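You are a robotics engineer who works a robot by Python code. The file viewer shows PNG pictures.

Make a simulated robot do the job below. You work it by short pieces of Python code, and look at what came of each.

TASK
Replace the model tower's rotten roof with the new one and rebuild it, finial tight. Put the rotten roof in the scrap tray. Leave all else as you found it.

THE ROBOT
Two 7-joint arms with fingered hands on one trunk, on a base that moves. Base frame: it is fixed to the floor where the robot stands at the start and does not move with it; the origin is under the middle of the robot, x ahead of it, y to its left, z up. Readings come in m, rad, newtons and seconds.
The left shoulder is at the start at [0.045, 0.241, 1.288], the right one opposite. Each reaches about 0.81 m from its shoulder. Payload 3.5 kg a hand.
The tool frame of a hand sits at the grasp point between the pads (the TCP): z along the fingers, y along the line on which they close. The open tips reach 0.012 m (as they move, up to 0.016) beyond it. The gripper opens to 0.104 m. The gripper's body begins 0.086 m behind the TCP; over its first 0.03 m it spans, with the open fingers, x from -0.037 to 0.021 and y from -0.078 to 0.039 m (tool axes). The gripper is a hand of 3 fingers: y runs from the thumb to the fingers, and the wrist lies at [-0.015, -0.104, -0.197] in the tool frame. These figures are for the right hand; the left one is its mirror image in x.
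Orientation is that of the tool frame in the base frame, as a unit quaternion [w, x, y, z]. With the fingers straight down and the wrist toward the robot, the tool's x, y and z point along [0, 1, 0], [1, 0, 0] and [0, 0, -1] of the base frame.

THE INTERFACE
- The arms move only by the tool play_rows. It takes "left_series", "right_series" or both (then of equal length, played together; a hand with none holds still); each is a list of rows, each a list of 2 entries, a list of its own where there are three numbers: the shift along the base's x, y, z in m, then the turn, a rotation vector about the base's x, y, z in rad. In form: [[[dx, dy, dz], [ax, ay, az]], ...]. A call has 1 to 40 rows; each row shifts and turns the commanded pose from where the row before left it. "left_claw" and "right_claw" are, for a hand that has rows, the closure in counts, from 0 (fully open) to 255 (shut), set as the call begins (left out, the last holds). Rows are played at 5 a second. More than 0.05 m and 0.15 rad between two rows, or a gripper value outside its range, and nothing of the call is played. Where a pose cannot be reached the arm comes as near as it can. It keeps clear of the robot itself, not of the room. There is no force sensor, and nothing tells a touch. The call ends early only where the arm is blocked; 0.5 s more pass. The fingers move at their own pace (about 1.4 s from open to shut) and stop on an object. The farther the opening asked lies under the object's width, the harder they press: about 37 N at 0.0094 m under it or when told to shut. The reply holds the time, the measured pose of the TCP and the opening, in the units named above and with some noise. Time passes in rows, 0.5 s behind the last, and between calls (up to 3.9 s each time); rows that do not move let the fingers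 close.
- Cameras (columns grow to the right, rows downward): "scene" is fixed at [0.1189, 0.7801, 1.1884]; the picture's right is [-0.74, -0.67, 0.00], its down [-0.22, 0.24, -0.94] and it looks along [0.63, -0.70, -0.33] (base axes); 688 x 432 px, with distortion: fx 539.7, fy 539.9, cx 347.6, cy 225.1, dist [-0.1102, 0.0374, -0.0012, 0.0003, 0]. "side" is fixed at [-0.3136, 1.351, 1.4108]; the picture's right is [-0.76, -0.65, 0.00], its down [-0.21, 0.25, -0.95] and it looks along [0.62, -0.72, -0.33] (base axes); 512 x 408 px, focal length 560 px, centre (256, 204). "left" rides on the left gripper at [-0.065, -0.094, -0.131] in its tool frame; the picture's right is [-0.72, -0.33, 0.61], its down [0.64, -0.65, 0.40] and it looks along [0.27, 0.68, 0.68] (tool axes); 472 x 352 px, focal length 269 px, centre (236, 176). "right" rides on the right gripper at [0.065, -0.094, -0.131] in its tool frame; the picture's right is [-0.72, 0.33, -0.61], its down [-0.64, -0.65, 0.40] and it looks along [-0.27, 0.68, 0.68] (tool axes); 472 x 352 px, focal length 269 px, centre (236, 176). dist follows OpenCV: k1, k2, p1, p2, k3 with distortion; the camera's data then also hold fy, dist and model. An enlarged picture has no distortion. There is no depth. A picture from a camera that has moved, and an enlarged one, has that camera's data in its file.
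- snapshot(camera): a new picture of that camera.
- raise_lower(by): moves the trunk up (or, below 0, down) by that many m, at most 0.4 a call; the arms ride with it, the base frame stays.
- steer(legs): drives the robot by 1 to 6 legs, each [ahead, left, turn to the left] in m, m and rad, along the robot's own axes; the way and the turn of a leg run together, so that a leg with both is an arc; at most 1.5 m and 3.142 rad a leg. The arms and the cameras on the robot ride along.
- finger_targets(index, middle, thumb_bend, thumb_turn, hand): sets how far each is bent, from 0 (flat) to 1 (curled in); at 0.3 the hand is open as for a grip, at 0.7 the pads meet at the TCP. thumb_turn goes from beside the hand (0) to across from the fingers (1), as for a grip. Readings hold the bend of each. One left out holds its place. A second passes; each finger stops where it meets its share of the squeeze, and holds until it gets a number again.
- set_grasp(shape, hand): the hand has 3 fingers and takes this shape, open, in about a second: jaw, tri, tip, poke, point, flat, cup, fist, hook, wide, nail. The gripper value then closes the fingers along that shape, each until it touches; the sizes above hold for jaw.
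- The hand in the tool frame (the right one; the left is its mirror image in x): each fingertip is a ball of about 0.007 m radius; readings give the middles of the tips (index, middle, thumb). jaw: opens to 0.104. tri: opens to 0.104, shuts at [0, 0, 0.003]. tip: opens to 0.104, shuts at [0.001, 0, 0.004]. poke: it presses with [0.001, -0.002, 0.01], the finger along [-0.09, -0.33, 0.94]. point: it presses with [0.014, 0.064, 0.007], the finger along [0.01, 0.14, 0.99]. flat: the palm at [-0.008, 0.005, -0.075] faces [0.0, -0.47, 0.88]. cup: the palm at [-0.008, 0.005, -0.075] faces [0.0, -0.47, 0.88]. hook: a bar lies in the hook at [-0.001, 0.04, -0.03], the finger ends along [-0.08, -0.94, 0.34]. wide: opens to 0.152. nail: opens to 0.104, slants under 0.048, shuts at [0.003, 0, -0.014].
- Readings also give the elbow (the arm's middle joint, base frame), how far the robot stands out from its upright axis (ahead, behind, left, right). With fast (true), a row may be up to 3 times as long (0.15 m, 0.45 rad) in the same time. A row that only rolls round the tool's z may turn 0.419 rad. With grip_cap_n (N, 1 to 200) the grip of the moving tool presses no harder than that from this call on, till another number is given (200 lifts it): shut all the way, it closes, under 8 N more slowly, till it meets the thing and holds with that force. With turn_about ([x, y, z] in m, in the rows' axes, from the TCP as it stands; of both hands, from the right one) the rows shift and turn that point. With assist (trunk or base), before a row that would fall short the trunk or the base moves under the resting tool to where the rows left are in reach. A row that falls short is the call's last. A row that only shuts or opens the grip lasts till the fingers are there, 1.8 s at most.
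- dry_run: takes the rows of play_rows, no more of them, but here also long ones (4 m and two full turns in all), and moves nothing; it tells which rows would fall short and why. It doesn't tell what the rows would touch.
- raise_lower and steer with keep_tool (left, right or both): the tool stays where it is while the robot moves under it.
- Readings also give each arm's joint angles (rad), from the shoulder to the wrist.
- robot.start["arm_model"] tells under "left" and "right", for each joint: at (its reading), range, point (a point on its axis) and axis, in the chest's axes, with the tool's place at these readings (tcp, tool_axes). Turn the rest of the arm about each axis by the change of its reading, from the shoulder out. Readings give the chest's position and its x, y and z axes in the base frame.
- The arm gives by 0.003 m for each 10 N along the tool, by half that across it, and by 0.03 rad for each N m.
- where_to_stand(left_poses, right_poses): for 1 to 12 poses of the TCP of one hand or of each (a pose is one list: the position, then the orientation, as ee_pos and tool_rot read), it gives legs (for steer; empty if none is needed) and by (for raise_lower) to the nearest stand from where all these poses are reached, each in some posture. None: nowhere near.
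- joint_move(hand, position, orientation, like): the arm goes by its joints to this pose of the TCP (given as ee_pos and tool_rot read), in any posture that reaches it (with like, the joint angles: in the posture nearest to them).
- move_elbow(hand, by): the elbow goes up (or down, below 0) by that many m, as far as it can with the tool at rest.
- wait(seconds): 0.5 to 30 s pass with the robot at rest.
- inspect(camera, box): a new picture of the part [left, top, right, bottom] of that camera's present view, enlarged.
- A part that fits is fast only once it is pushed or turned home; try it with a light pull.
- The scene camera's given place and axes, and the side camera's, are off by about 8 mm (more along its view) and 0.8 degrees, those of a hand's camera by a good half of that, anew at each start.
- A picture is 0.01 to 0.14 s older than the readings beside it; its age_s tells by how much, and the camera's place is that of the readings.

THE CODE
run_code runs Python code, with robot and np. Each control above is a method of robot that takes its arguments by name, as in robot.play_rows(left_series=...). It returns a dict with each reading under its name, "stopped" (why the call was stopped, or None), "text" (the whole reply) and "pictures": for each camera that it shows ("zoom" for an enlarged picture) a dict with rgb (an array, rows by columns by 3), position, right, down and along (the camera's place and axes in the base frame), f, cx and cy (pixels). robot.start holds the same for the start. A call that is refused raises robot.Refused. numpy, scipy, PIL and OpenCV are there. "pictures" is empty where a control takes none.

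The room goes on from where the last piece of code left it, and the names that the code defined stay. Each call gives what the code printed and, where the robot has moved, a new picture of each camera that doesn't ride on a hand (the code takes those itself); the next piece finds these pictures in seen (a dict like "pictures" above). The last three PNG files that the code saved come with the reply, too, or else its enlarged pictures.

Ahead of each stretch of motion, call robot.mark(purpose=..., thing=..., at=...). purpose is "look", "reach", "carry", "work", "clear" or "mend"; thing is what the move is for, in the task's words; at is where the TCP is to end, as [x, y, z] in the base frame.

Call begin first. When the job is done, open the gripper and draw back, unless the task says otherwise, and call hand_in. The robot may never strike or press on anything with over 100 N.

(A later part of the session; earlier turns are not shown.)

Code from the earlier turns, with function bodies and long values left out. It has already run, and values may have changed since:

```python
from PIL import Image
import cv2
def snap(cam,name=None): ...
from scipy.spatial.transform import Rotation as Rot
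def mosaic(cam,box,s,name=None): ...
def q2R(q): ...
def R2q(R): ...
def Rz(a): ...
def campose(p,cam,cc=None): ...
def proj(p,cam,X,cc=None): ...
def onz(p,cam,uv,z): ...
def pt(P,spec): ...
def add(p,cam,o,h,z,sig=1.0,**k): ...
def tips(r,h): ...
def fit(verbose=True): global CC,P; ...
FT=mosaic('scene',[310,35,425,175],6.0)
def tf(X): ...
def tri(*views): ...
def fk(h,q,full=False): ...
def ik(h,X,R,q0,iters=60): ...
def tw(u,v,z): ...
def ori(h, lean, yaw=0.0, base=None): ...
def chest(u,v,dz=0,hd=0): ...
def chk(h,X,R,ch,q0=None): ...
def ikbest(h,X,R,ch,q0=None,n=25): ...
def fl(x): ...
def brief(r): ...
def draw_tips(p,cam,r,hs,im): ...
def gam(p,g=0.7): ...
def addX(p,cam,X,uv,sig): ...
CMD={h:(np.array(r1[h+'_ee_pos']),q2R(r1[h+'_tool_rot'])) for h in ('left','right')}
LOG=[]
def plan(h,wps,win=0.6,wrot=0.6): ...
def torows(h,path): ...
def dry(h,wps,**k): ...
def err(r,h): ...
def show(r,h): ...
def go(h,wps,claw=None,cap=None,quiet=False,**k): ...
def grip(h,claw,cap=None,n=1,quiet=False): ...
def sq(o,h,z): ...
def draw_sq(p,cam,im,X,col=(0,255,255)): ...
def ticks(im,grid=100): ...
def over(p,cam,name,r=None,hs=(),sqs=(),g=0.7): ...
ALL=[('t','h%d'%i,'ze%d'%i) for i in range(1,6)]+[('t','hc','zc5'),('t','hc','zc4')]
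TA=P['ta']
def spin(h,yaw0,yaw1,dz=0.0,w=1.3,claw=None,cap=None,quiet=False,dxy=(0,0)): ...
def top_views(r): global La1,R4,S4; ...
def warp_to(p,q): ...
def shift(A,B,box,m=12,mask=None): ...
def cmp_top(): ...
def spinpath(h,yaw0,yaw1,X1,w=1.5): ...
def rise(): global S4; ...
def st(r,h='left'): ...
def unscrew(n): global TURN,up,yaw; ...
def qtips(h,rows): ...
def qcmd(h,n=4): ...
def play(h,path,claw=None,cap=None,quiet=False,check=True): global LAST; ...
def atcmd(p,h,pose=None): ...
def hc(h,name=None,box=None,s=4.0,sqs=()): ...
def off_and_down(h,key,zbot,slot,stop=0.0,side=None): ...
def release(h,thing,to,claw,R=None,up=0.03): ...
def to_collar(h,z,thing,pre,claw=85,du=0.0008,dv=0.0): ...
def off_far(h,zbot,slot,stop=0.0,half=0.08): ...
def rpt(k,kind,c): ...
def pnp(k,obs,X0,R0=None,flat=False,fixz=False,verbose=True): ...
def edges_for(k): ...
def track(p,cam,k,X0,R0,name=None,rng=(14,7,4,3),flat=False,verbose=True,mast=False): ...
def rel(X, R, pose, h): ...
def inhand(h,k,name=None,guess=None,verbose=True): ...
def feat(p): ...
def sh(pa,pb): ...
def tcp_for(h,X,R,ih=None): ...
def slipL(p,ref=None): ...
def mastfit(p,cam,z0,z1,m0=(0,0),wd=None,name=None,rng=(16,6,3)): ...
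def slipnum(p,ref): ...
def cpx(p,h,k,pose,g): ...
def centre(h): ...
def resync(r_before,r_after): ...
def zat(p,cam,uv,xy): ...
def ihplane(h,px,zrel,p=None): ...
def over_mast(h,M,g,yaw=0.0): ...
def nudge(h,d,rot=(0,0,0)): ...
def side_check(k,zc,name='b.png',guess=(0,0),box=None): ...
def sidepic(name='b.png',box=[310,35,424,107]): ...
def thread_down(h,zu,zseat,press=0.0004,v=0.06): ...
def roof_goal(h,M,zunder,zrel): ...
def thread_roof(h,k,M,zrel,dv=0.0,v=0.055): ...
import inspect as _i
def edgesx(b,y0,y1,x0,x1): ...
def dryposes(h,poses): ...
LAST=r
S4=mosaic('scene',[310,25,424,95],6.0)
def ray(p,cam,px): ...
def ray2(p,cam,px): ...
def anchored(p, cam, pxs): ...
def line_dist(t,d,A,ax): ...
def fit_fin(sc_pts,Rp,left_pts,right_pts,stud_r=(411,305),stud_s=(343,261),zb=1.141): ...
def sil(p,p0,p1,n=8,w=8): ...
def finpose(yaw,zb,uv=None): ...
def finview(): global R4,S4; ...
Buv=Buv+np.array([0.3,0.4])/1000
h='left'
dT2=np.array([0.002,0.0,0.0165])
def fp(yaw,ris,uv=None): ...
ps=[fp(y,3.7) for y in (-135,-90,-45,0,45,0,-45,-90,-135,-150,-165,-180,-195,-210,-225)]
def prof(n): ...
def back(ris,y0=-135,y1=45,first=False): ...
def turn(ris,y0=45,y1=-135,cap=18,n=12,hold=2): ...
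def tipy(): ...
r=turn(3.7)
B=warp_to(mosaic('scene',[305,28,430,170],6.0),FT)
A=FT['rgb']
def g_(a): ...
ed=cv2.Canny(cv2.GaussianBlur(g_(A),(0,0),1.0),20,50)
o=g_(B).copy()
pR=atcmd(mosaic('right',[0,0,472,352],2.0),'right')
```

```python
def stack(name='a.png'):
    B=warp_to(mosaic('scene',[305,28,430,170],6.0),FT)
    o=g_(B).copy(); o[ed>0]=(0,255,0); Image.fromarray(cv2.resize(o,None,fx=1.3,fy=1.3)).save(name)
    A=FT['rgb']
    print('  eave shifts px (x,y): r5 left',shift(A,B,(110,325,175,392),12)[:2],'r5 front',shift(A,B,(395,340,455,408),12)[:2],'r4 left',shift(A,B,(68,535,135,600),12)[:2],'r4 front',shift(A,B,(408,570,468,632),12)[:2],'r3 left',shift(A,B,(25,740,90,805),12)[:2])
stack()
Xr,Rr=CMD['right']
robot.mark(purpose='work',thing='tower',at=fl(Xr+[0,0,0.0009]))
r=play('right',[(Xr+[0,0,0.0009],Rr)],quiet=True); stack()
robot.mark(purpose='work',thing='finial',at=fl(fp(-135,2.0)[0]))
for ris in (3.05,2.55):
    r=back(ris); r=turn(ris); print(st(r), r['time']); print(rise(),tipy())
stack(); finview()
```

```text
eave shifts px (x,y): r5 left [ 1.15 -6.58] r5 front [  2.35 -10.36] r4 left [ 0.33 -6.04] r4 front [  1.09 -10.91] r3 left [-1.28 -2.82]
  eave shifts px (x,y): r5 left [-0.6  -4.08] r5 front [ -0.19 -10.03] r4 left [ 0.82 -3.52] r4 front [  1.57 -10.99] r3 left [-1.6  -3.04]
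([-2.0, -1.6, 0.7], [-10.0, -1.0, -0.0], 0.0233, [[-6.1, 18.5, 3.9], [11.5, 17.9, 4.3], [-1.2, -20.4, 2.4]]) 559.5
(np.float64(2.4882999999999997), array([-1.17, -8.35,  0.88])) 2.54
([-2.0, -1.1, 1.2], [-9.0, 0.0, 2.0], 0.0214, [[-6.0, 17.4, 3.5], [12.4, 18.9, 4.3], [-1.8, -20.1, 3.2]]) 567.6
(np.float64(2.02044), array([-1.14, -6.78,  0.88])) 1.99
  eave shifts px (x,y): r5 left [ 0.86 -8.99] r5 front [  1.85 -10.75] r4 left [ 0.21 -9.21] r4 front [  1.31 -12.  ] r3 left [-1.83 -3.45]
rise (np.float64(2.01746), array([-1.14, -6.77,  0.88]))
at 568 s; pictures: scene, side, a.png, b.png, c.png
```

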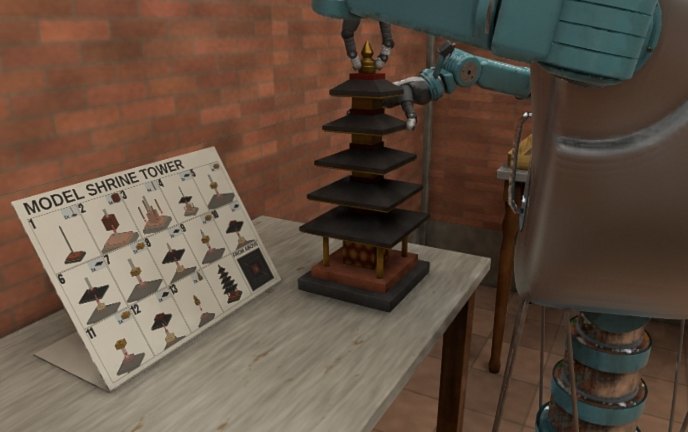

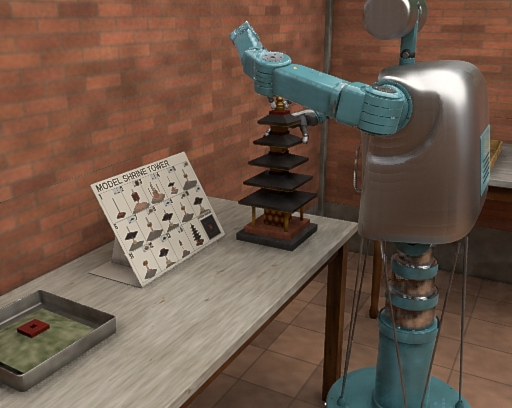

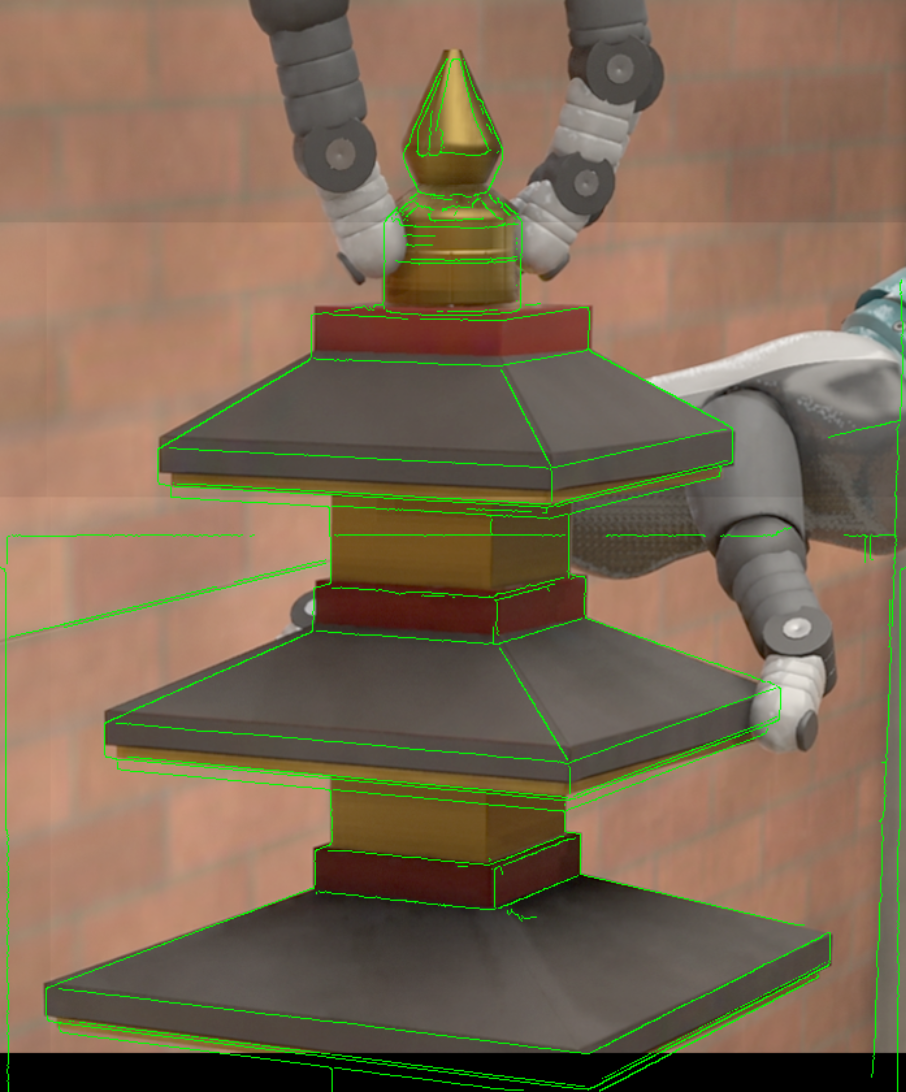

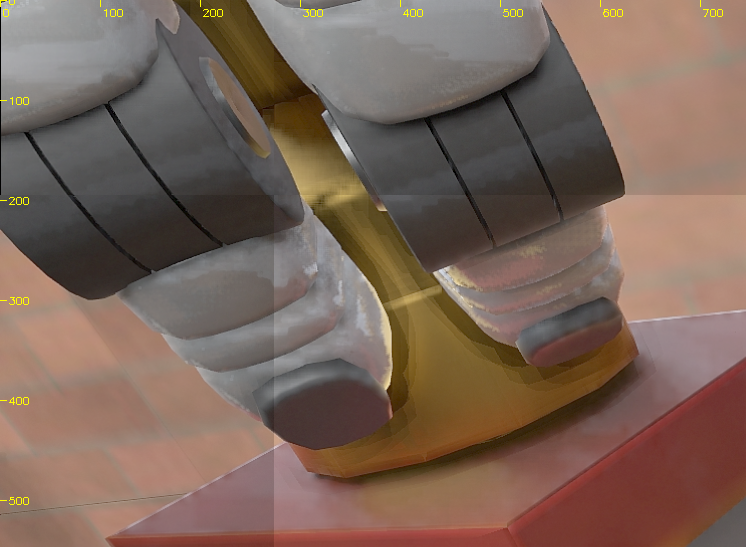

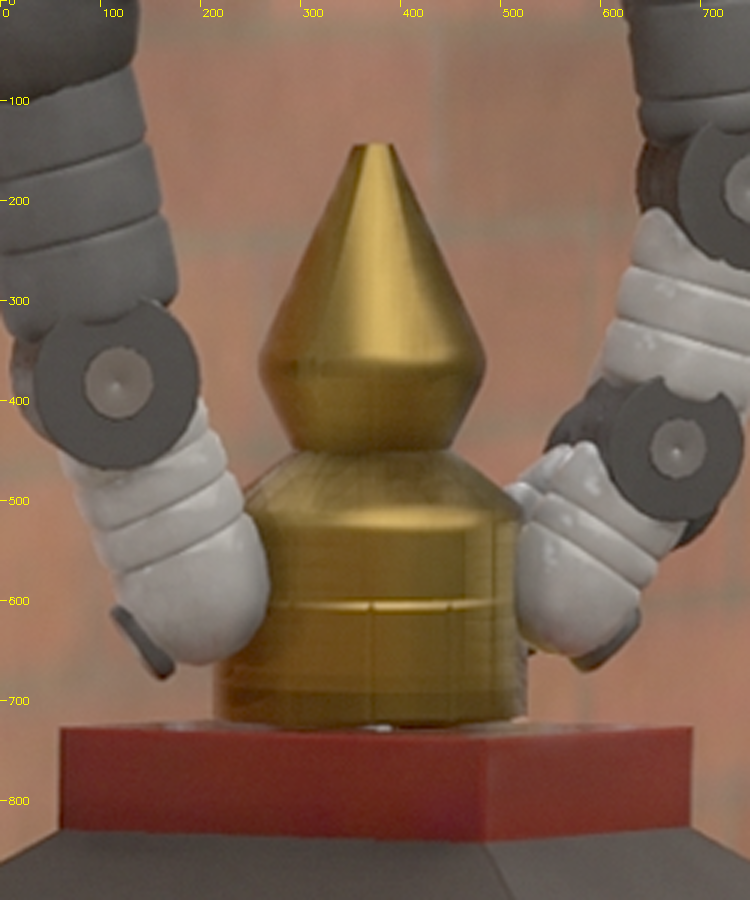

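```python
robot.mark(purpose='work',thing='tower',at=fl(CMD['right'][0]))
r=grip('right',42,n=2)
stack(); print(rise(),tipy())
```

```text
t 569.9 right stopped None uvz [-3.0000e-04 -4.0300e-02  1.0287e+00] err mm [-0.6 -0.3 -1.2] mrad [0. 9. 3.] w 0.1259 
   tips [[0.0062, 0.0702, -0.0036], [-0.011, 0.0654, -0.0009], [0.0001, -0.0738, -0.0064]] 
   tips uvz [[0.0699, -0.0395, 1.0352], [0.065, -0.0472, 1.0196], [-0.0741, -0.0457, 1.0331]] 
   q [0.745, 1.073, -0.756, 2.253, 1.011, -0.689, 1.401] elbow [-0.28 -0.43  1.08]
  eave shifts px (x,y): r5 left [ 0.05 -1.79] r5 front [ 1.74 -1.84] r4 left [-0.19 -1.52] r4 front [ 0.7  -1.75] r3 left [-1.98 -3.21]
(np.float64(1.96382), array([-1.19, -6.59,  0.88])) 2.01
at 570 s; pictures: scene, side, a.png
```

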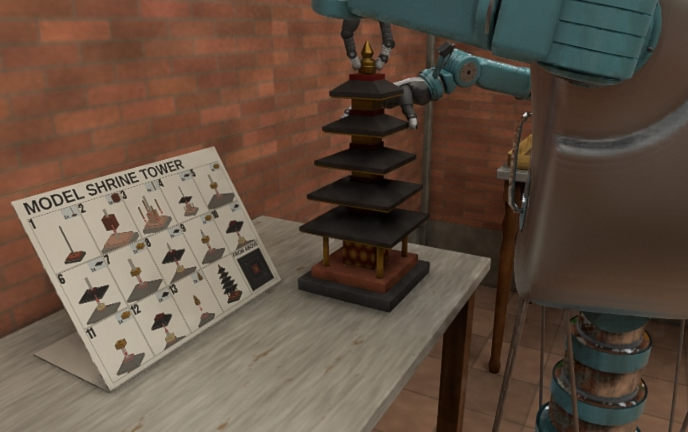

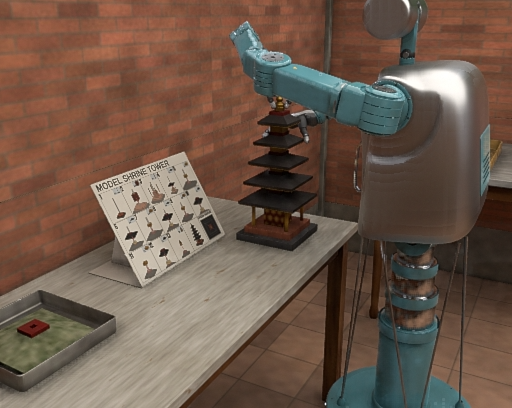

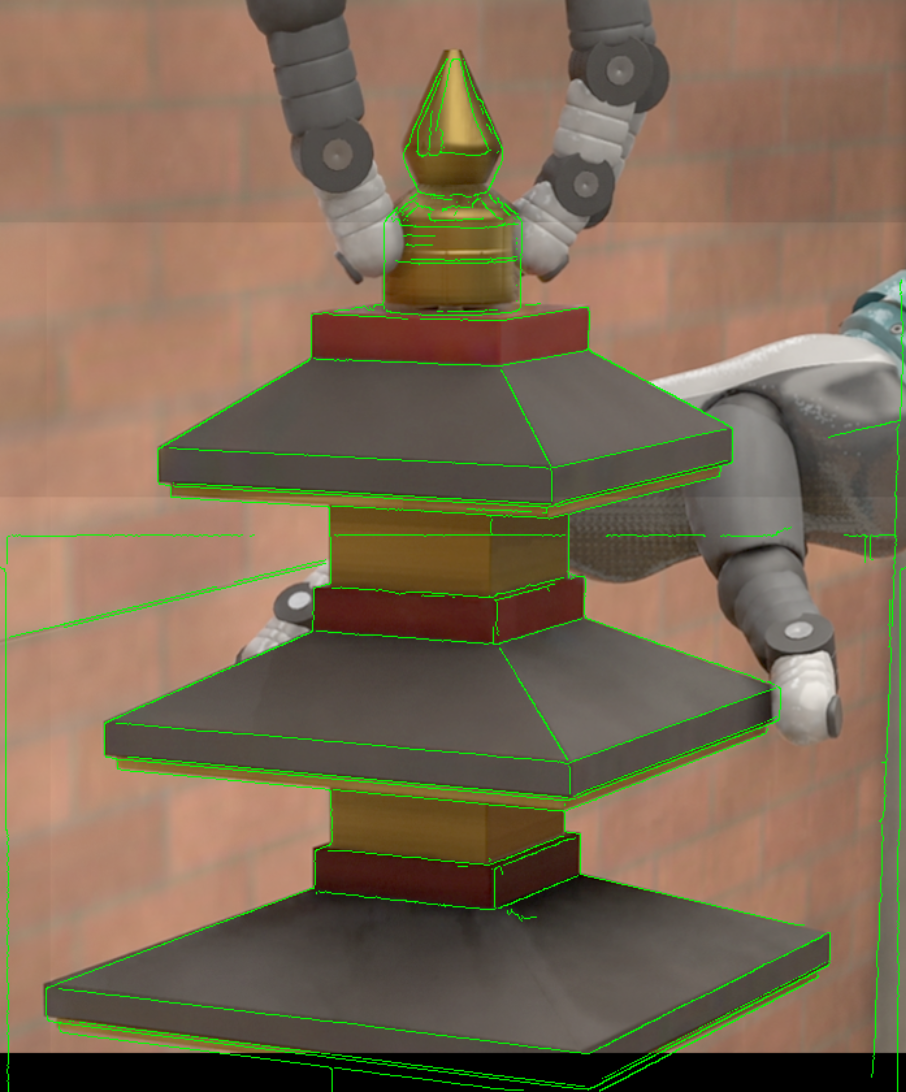

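```python
dT2=np.array([0.002,0.0,0.0157])
robot.mark(purpose='work',thing='finial',at=fl(fp(-135,1.0)[0]))
for ris in (2.0,1.5):
    r=back(ris); r=turn(ris); print(st(r), r['time']); print(rise(),tipy())
stack(); finview()
```

```text
([-2.3, -1.7, 0.9], [-11.0, 1.0, 2.0], 0.0218, [[-6.8, 16.6, 3.8], [10.6, 17.8, 4.5], [-1.5, -21.3, 3.1]]) 577.9
(np.float64(1.45424), array([-1.36, -4.88,  0.87])) 1.41
([-0.5, -1.3, 2.4], [-16.0, 4.0, 6.0], 0.0215, [[-7.1, 18.5, 4.0], [12.1, 18.1, 5.4], [-2.0, -19.7, 2.6]]) 585.8
(np.float64(0.9506199999999999), array([-1.29, -3.19,  0.88])) 1.01
  eave shifts px (x,y): r5 left [-1.08 -1.06] r5 front [ 3.77 -2.02] r4 left [-0.82 -0.19] r4 front [-1.57 -1.28] r3 left [-1.41 -2.13]
rise (np.float64(0.9506199999999999), array([-1.29, -3.19,  0.88]))
at 586 s; pictures: scene, side, a.png, b.png, c.png
```

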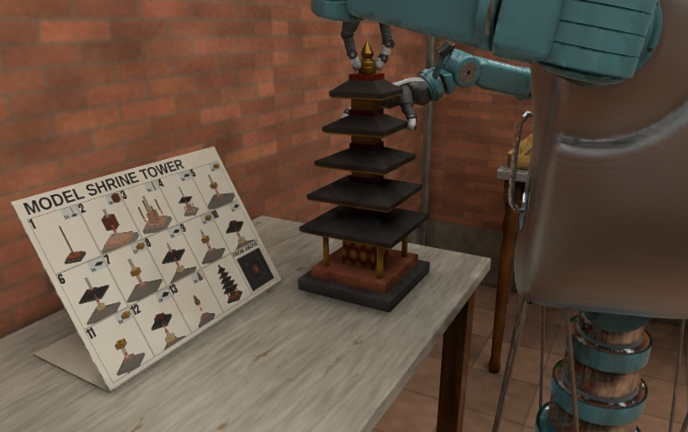

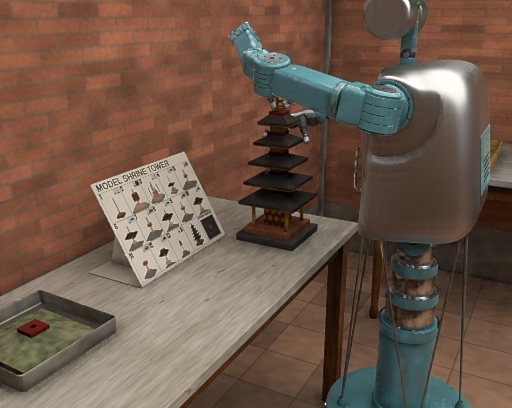

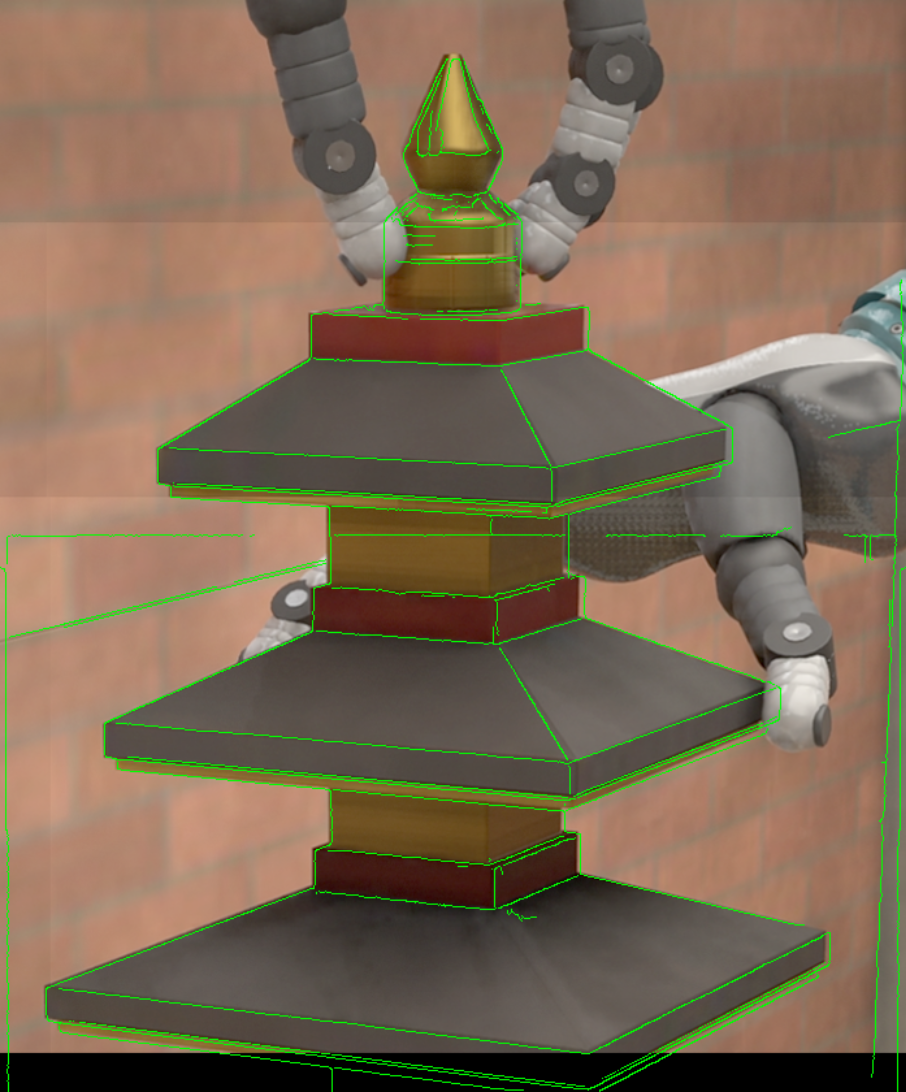

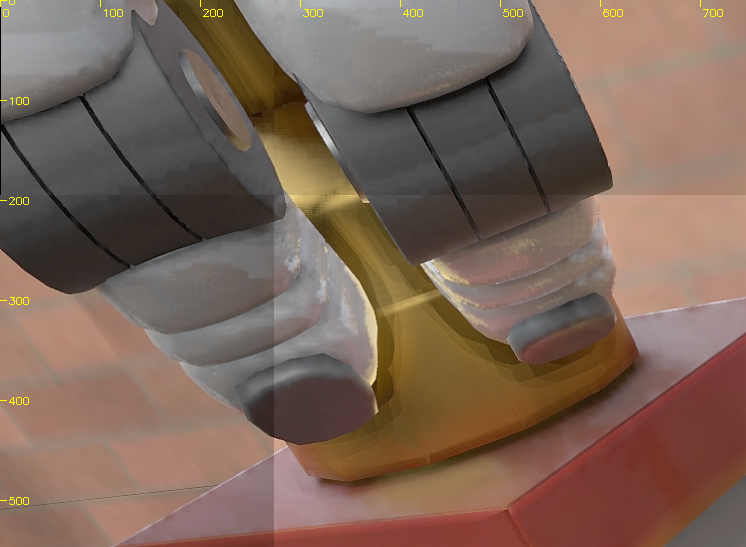

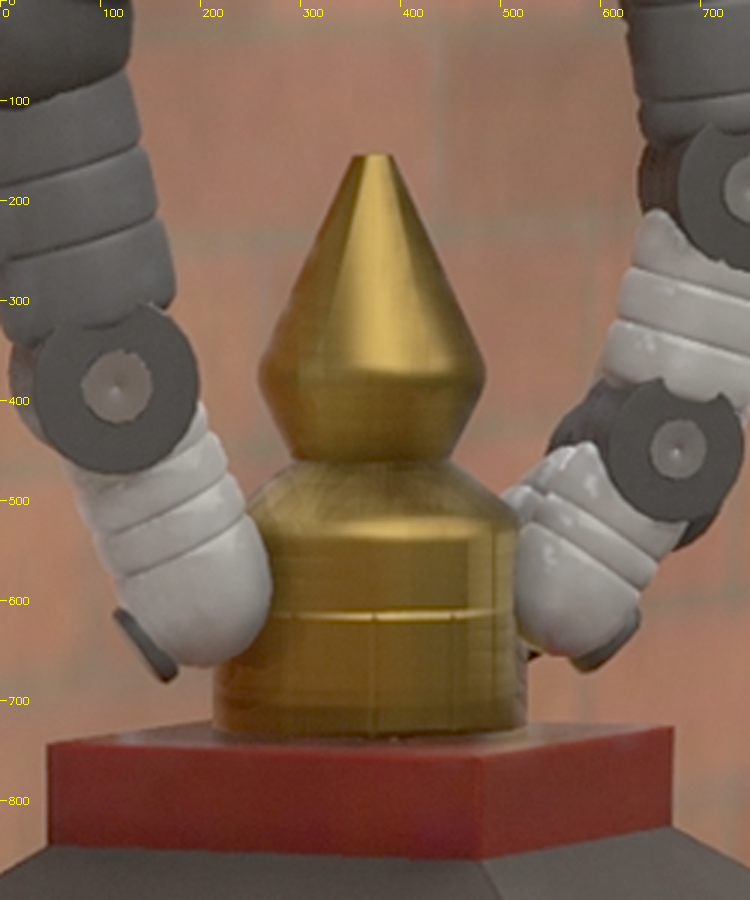

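```python
for hh,c,rr in LOG[-18:]:
    if hh=='left':
        e=(np.array(rr['left_ee_pos'])-c[0])@Rz(TA)*1000; a=Rot.from_matrix(q2R(rr['left_tool_rot'])@c[1].T).as_rotvec()@Rz(TA)*1000
        print(rr['time'],np.round(tf(c[0]),4),e.round(1),a.round(0),rr['left_grip_width'],rr['left_joint angles'],rr['chest position'][2],rr['right_grip_width'])
print(LAST['right_fingertips'])
La1=hc('left','a.png')
```

```text
534.5 [0.003  0.     1.1586] [-1.1 -0.7 -0.9] [5. 4. 2.] 0.0237 [2.25, -0.271, -1.71, 1.192, 1.635, -1.887, 2.114] 1.2102 0.1156
536.2 [ 0.0036 -0.0018  1.151 ] [-1.4 -1.5 -0.9] [ 1. -4.  4.] 0.0237 [2.227, -0.305, -1.721, 1.129, 1.639, -1.906, 2.066] 1.2102 0.1156
537.3 [ 0.004  -0.0014  1.1472] [ 0.3 -0.9 -0.5] [ 3. -1.  6.] 0.0237 [2.218, -0.309, -1.724, 1.114, 1.641, -1.908, 2.054] 1.2103 0.1152
542.6 [-8.0000e-04  2.8000e-03  1.1466e+00] [-2.3 -0.  -0.6] [-6. -5.  1.] 0.0239 [1.817, -0.037, -1.237, 0.949, 2.084, -1.679, -1.253] 1.2131 0.1153
546.8 [ 3.0000e-03 -7.0000e-04  1.1465e+00] [-1.3 -0.6  0.7] [ 2. -1. -0.] 0.0443 [2.213, -0.264, -1.703, 1.22, 1.602, -1.883, 2.14] 1.211 0.114
550.9 [2.000e-04 2.100e-03 1.146e+00] [-1.8 -0.4 -1. ] [-3. -5. -0.] 0.0237 [1.873, -0.089, -1.326, 0.817, 2.19, -1.719, -1.299] 1.2088 0.1138
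555.4 [ 3.0000e-03 -7.0000e-04  1.1459e+00] [-0.6 -0.1  1.2] [ 2. -5.  2.] 0.0436 [2.251, -0.272, -1.747, 1.218, 1.651, -1.848, 2.143] 1.2117 0.1168
559.5 [2.0000e-04 2.1000e-03 1.1453e+00] [-2.  -1.6  0.7] [-10.  -1.  -0.] 0.0233 [1.852, -0.089, -1.295, 0.82, 2.161, -1.724, -1.29] 1.21 0.1146
563.3 [ 3.0000e-03 -7.0000e-04  1.1454e+00] [-1.6 -1.9  1.9] [-1. -2.  2.] 0.0446 [2.225, -0.269, -1.721, 1.222, 1.621, -1.868, 2.149] 1.2122 0.1141
567.6 [2.0000e-04 2.1000e-03 1.1448e+00] [-2.  -1.1  1.2] [-9.  0.  2.] 0.0214 [1.88, -0.093, -1.337, 0.805, 2.208, -1.717, -1.304] 1.2069 0.1152
573.7 [ 3.000e-03 -7.000e-04  1.144e+00] [-1.5 -2.   1.4] [ 3. -4.  2.] 0.0439 [2.201, -0.271, -1.696, 1.216, 1.587, -1.89, 2.147] 1.2126 0.1273
577.9 [2.0000e-04 2.1000e-03 1.1435e+00] [-2.3 -1.7  0.9] [-11.   1.   2.] 0.0218 [1.843, -0.093, -1.286, 0.817, 2.15, -1.726, -1.292] 1.2116 0.129
581.8 [ 3.0000e-03 -7.0000e-04  1.1435e+00] [-1.  -1.2  3. ] [ 4. -2.  6.] 0.0437 [2.215, -0.271, -1.691, 1.21, 1.597, -1.901, 2.14] 1.2079 0.1268
585.8 [2.000e-04 2.100e-03 1.143e+00] [-0.5 -1.3  2.4] [-16.   4.   6.] 0.0215 [1.869, -0.086, -1.323, 0.815, 2.199, -1.712, -1.299] 1.2075 0.1269
[[0.0059, 0.0697, -0.0042], [-0.0115, 0.0698, -0.0031], [-0.0007, -0.0711, -0.005]]
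at 586 s; pictures: a.png
```

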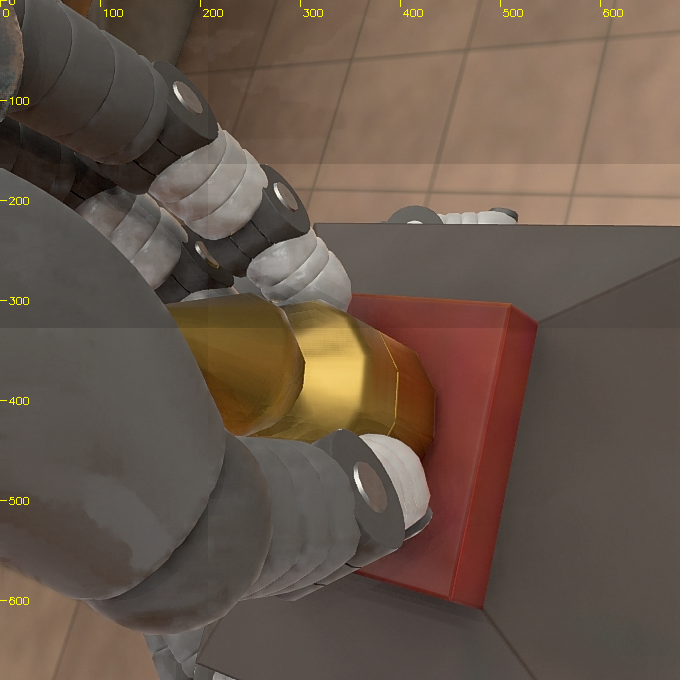

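```python
dT2=np.array([0.002,0.0,0.0140])
robot.mark(purpose='work',thing='finial',at=fl(fp(-135,0.5)[0]))
r=back(1.0); print(st(r))
La0=hc('left','a.png')
r=grip('right',61,n=1,quiet=True); print(r['right_grip_width'])
r=turn(1.0,cap=22,n=13); print(st(r), r['time']); print(rise(),tipy())
La1=hc('left','b.png'); stack('c.png')
```

```text
([0.3, -2.1, 3.2], [5.0, -3.0, 8.0], 0.0446, [[-5.9, 30.0, 4.0], [10.8, 29.5, 3.9], [-1.1, -29.6, 3.2]])
0.1192
([-3.1, 0.4, 4.1], [1.0, 2.0, -0.0], 0.0202, [[-7.0, 17.0, 4.2], [11.9, 17.4, 3.9], [-3.5, -19.1, 3.3]]) 595.0
(np.float64(0.37845999999999996), array([-3.46, -1.27,  0.84])) 0.38
  eave shifts px (x,y): r5 left [-3.09 -1.52] r5 front [-0.29 -3.09] r4 left [-2.37 -1.03] r4 front [-4.66 -2.21] r3 left [-4.02 -3.62]
at 598 s; pictures: scene, side, a.png, b.png, c.png
```

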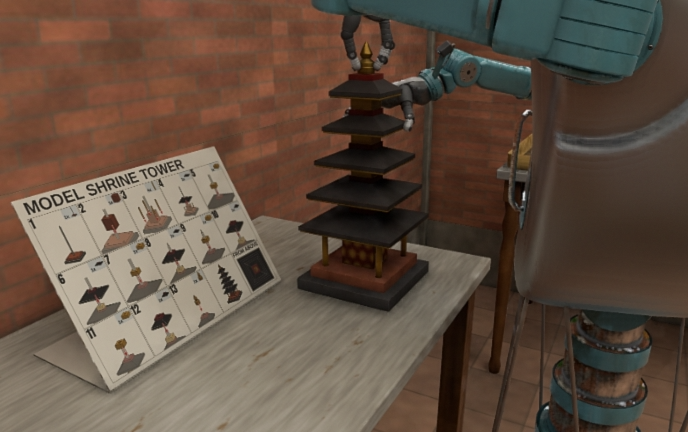

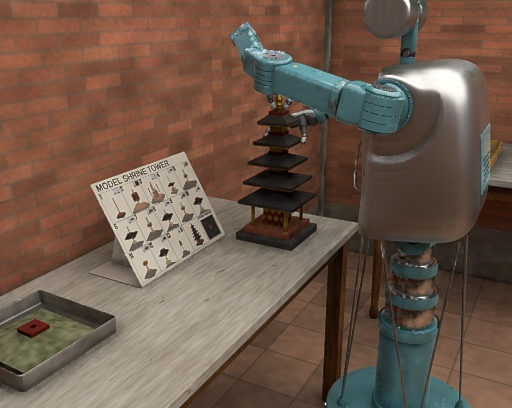

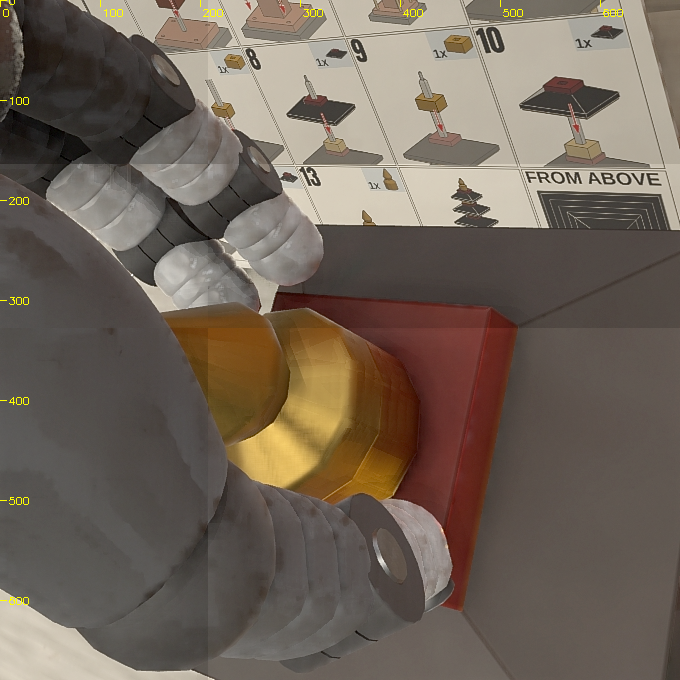

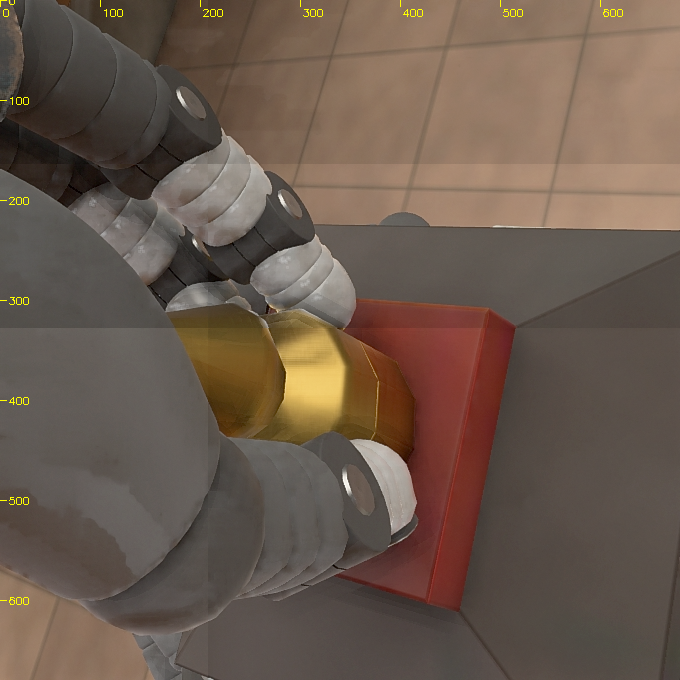

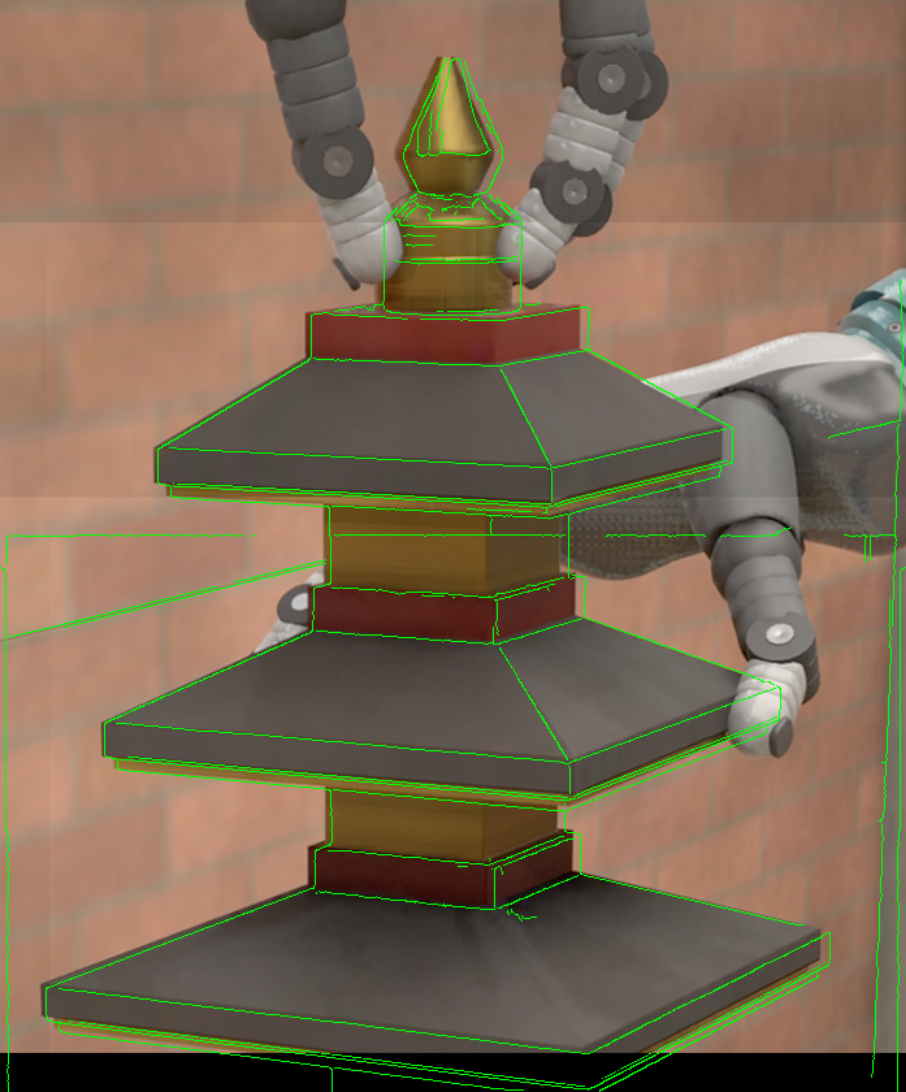

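```python
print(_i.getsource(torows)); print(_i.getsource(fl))
for hh in ('left','right'):
    print(hh,np.round((qcmd(hh)-CMD[hh][0])@Rz(TA)*1000,1))
finview()
bb=mosaic('scene',[285,200,440,320],4.5); over(bb,'scene','a.png',None,[],ALL)
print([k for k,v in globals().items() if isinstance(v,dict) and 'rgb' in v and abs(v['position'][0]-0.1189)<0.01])
```

```text
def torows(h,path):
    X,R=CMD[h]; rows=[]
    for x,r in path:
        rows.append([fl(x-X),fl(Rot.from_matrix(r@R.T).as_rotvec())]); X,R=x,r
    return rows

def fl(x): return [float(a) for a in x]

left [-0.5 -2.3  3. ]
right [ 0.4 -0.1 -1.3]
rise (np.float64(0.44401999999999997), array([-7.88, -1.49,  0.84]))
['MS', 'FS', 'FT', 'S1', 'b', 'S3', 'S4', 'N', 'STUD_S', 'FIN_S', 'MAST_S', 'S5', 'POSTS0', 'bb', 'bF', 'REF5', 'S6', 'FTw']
at 599 s; pictures: scene, side, b.png, c.png, a.png
```

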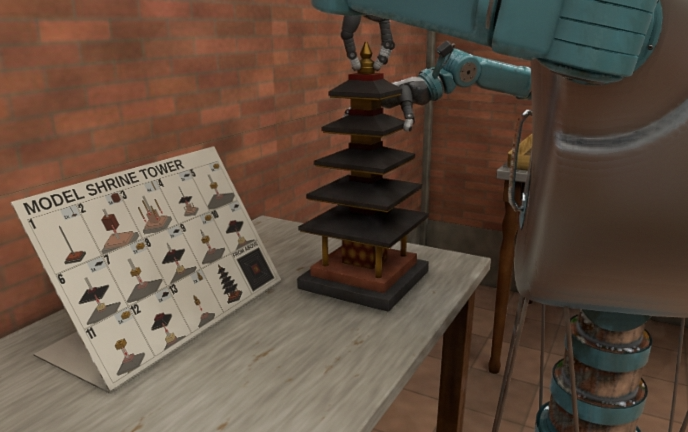

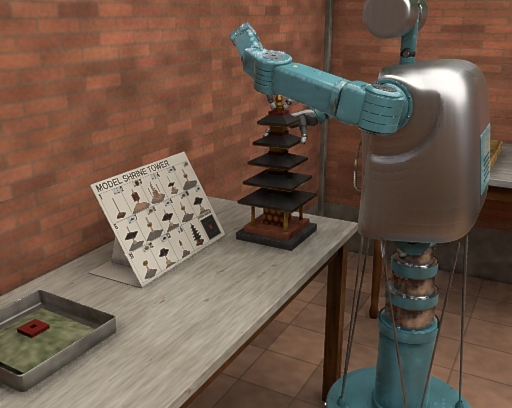

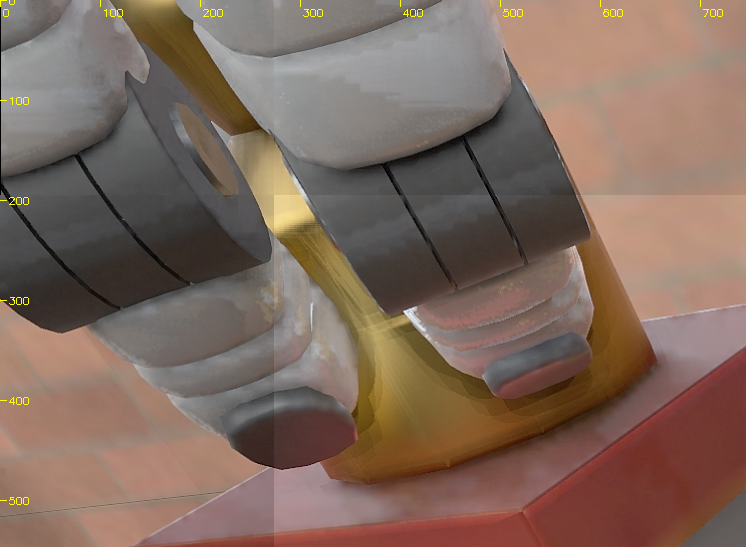

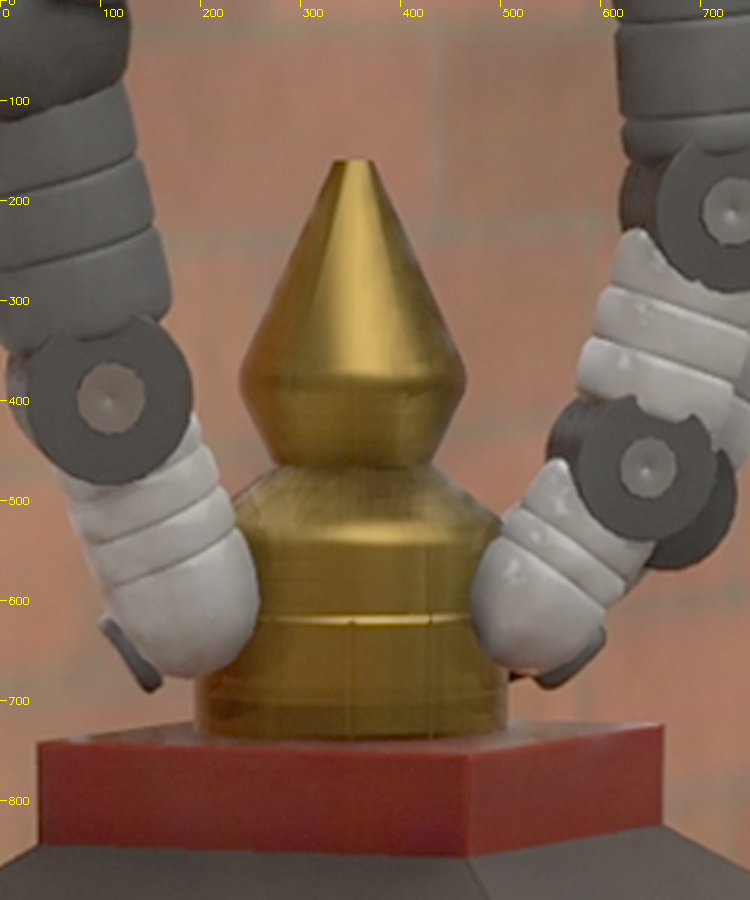

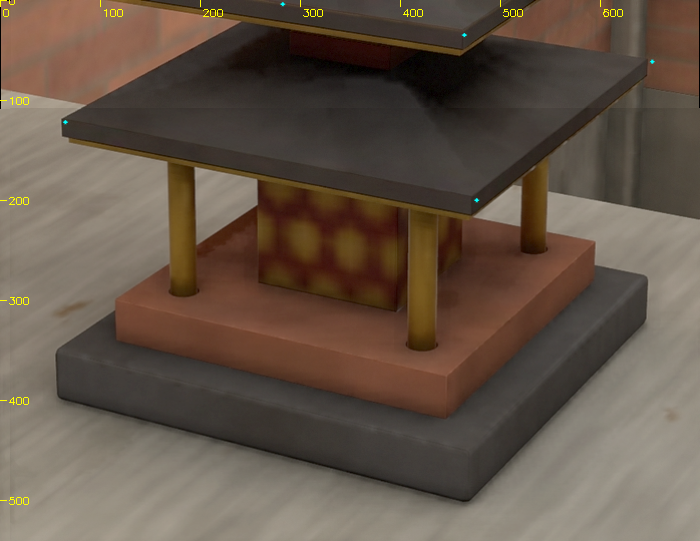

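```python
CMD['left']=(qcmd('left'),CMD['left'][1]); CMD['right']=(qcmd('right'),CMD['right'][1])
Buv=np.array([0.0026,0.0008]); dT2=np.array([0.0025,0.0,0.0150])
robot.mark(purpose='work',thing='finial',at=fl(fp(-45,0.2)[0]))
X0=CMD['left'][0]; tgt=fp(-135,0.4)[0]
pre=[CMD['left']]
ps_=prof(10); path=pre+[(fp(-135+180*f,0.4)[0]+(X0-tgt)*(1-f),fp(-135+180*f,0.4)[1]) for f in ps_]
r=play('left',path,claw=145,quiet=True); print(st(r)); show(r,'right')
La0=hc('left','a.png'); print(rise(),tipy())
r=turn(0.4,45,-45,cap=30,n=9,hold=3); print(st(r),r['time']); print(rise(),tipy())
La1=hc('left','b.png'); 
im=cv2.resize(gam(S4,0.6)[50:350,220:470],None,fx=3,fy=3,interpolation=cv2.INTER_CUBIC); ticks(im); Image.fromarray(im).save('c.png')
```

```text
([0.8, 1.1, 0.5], [5.0, -3.0, 4.0], 0.0449, [[-6.6, 30.3, 4.1], [11.3, 29.7, 4.3], [0.5, -30.0, 3.4]])
t 602.8 right stopped None uvz [ 6.0000e-04 -4.1000e-02  1.0279e+00] err mm [-0.  -0.9 -0.7] mrad [ 0.  5. -1.] w 0.1184 
   tips [[0.0068, 0.0658, -0.0018], [-0.0107, 0.0623, 0.0011], [0.0002, -0.0637, -0.0022]] 
   tips uvz [[0.0665, -0.0386, 1.0342], [0.0629, -0.0463, 1.0182], [-0.063, -0.0426, 1.0296]] 
   q [0.74, 1.072, -0.756, 2.25, 1.005, -0.684, 1.4] elbow [-0.28 -0.42  1.08]
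(np.float64(0.5840799999999999), array([-5.67, -1.96,  0.9 ])) 0.03
([0.1, -1.6, -0.5], [0.0, -8.0, -4.0], 0.0195, [[-3.7, 16.4, 3.9], [11.2, 16.0, 4.1], [-2.4, -21.4, 3.3]]) 606.5
(np.float64(1.0877), array([-6.8 , -3.65,  0.36])) 0.14
at 607 s; pictures: scene, side, a.png, b.png, c.png
```

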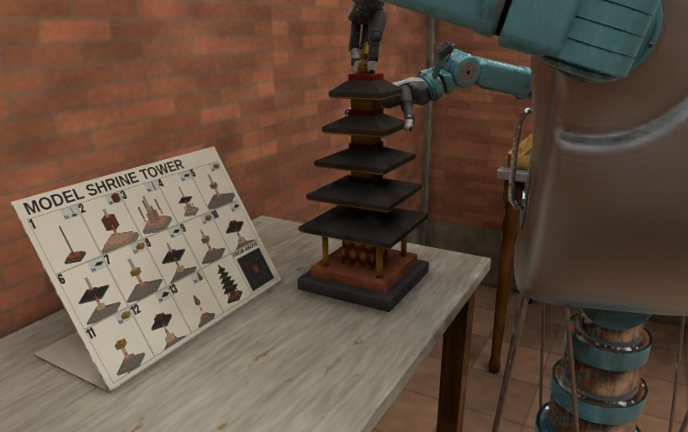

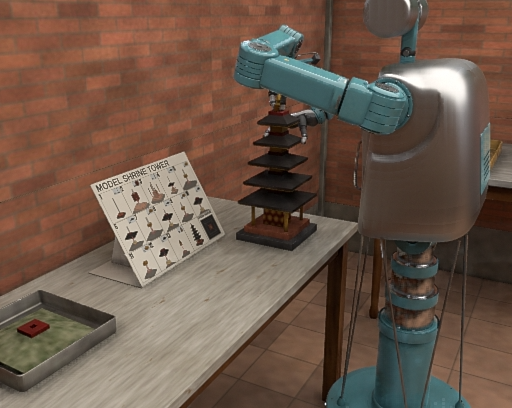

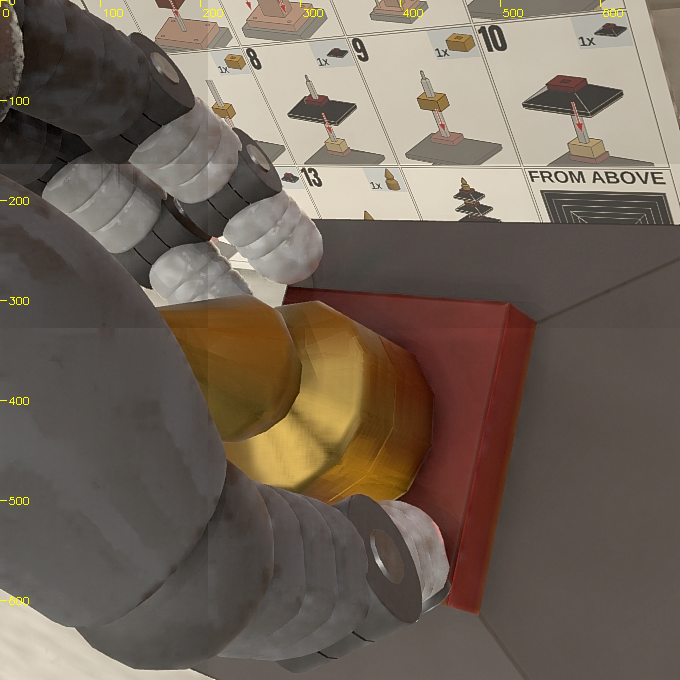

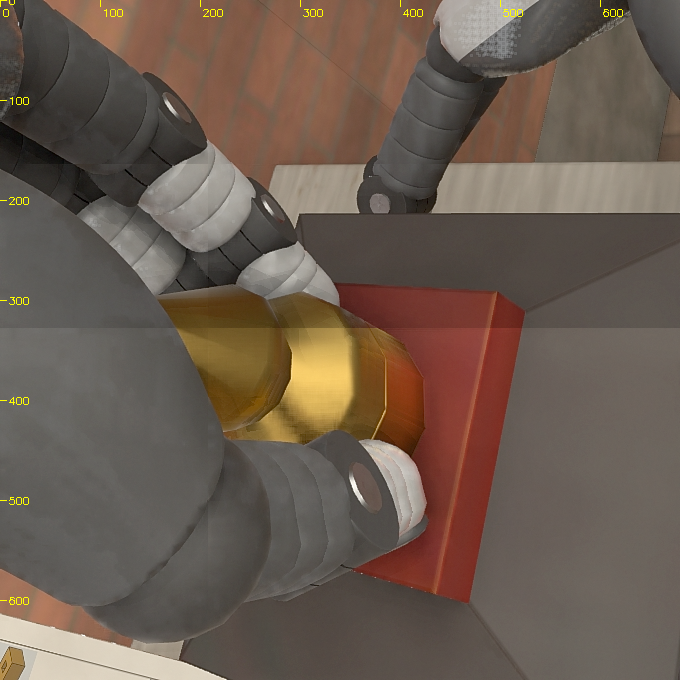

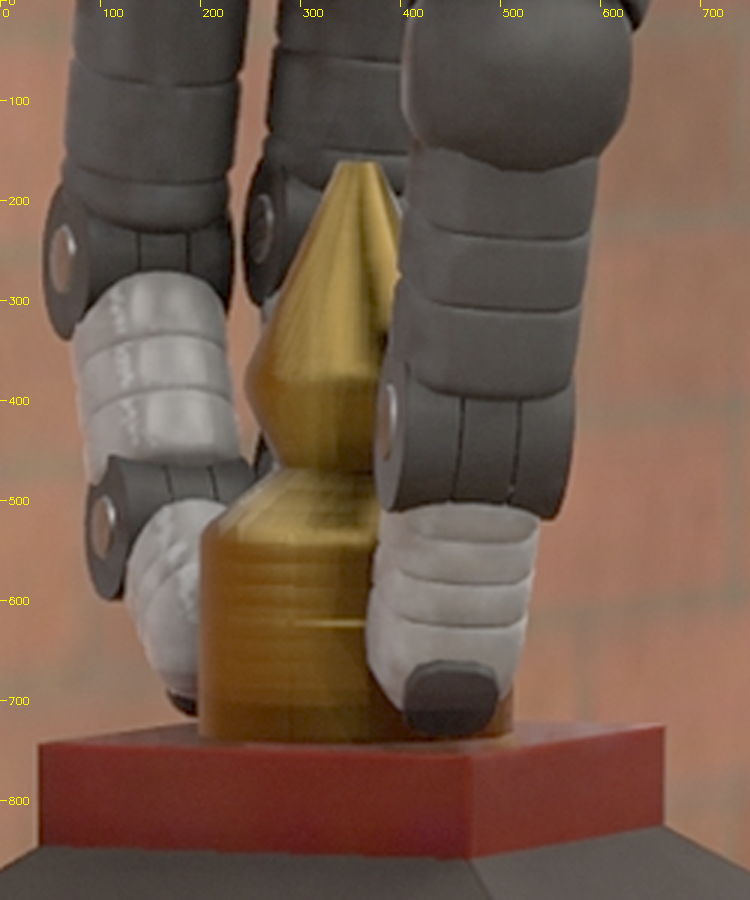

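```python
def facets(tag):
    R_=mosaic('right',[45,25,135,100],6.0); a=gam(R_,0.55)
    L_=mosaic('left',[225,195,295,255],6.0); b_=gam(L_,0.6)
    a=cv2.resize(a,None,fx=1.4,fy=1.4,interpolation=cv2.INTER_CUBIC); b_=cv2.resize(b_,None,fx=1.6,fy=1.6,interpolation=cv2.INTER_CUBIC); ticks(a); ticks(b_)
    Image.fromarray(a).save('a.png'); Image.fromarray(b_).save('b.png'); FAC[tag]=(R_,L_,CMD['left'])
FAC={}
facets('m45')
```

```text
at 607 s; pictures: a.png, b.png
```

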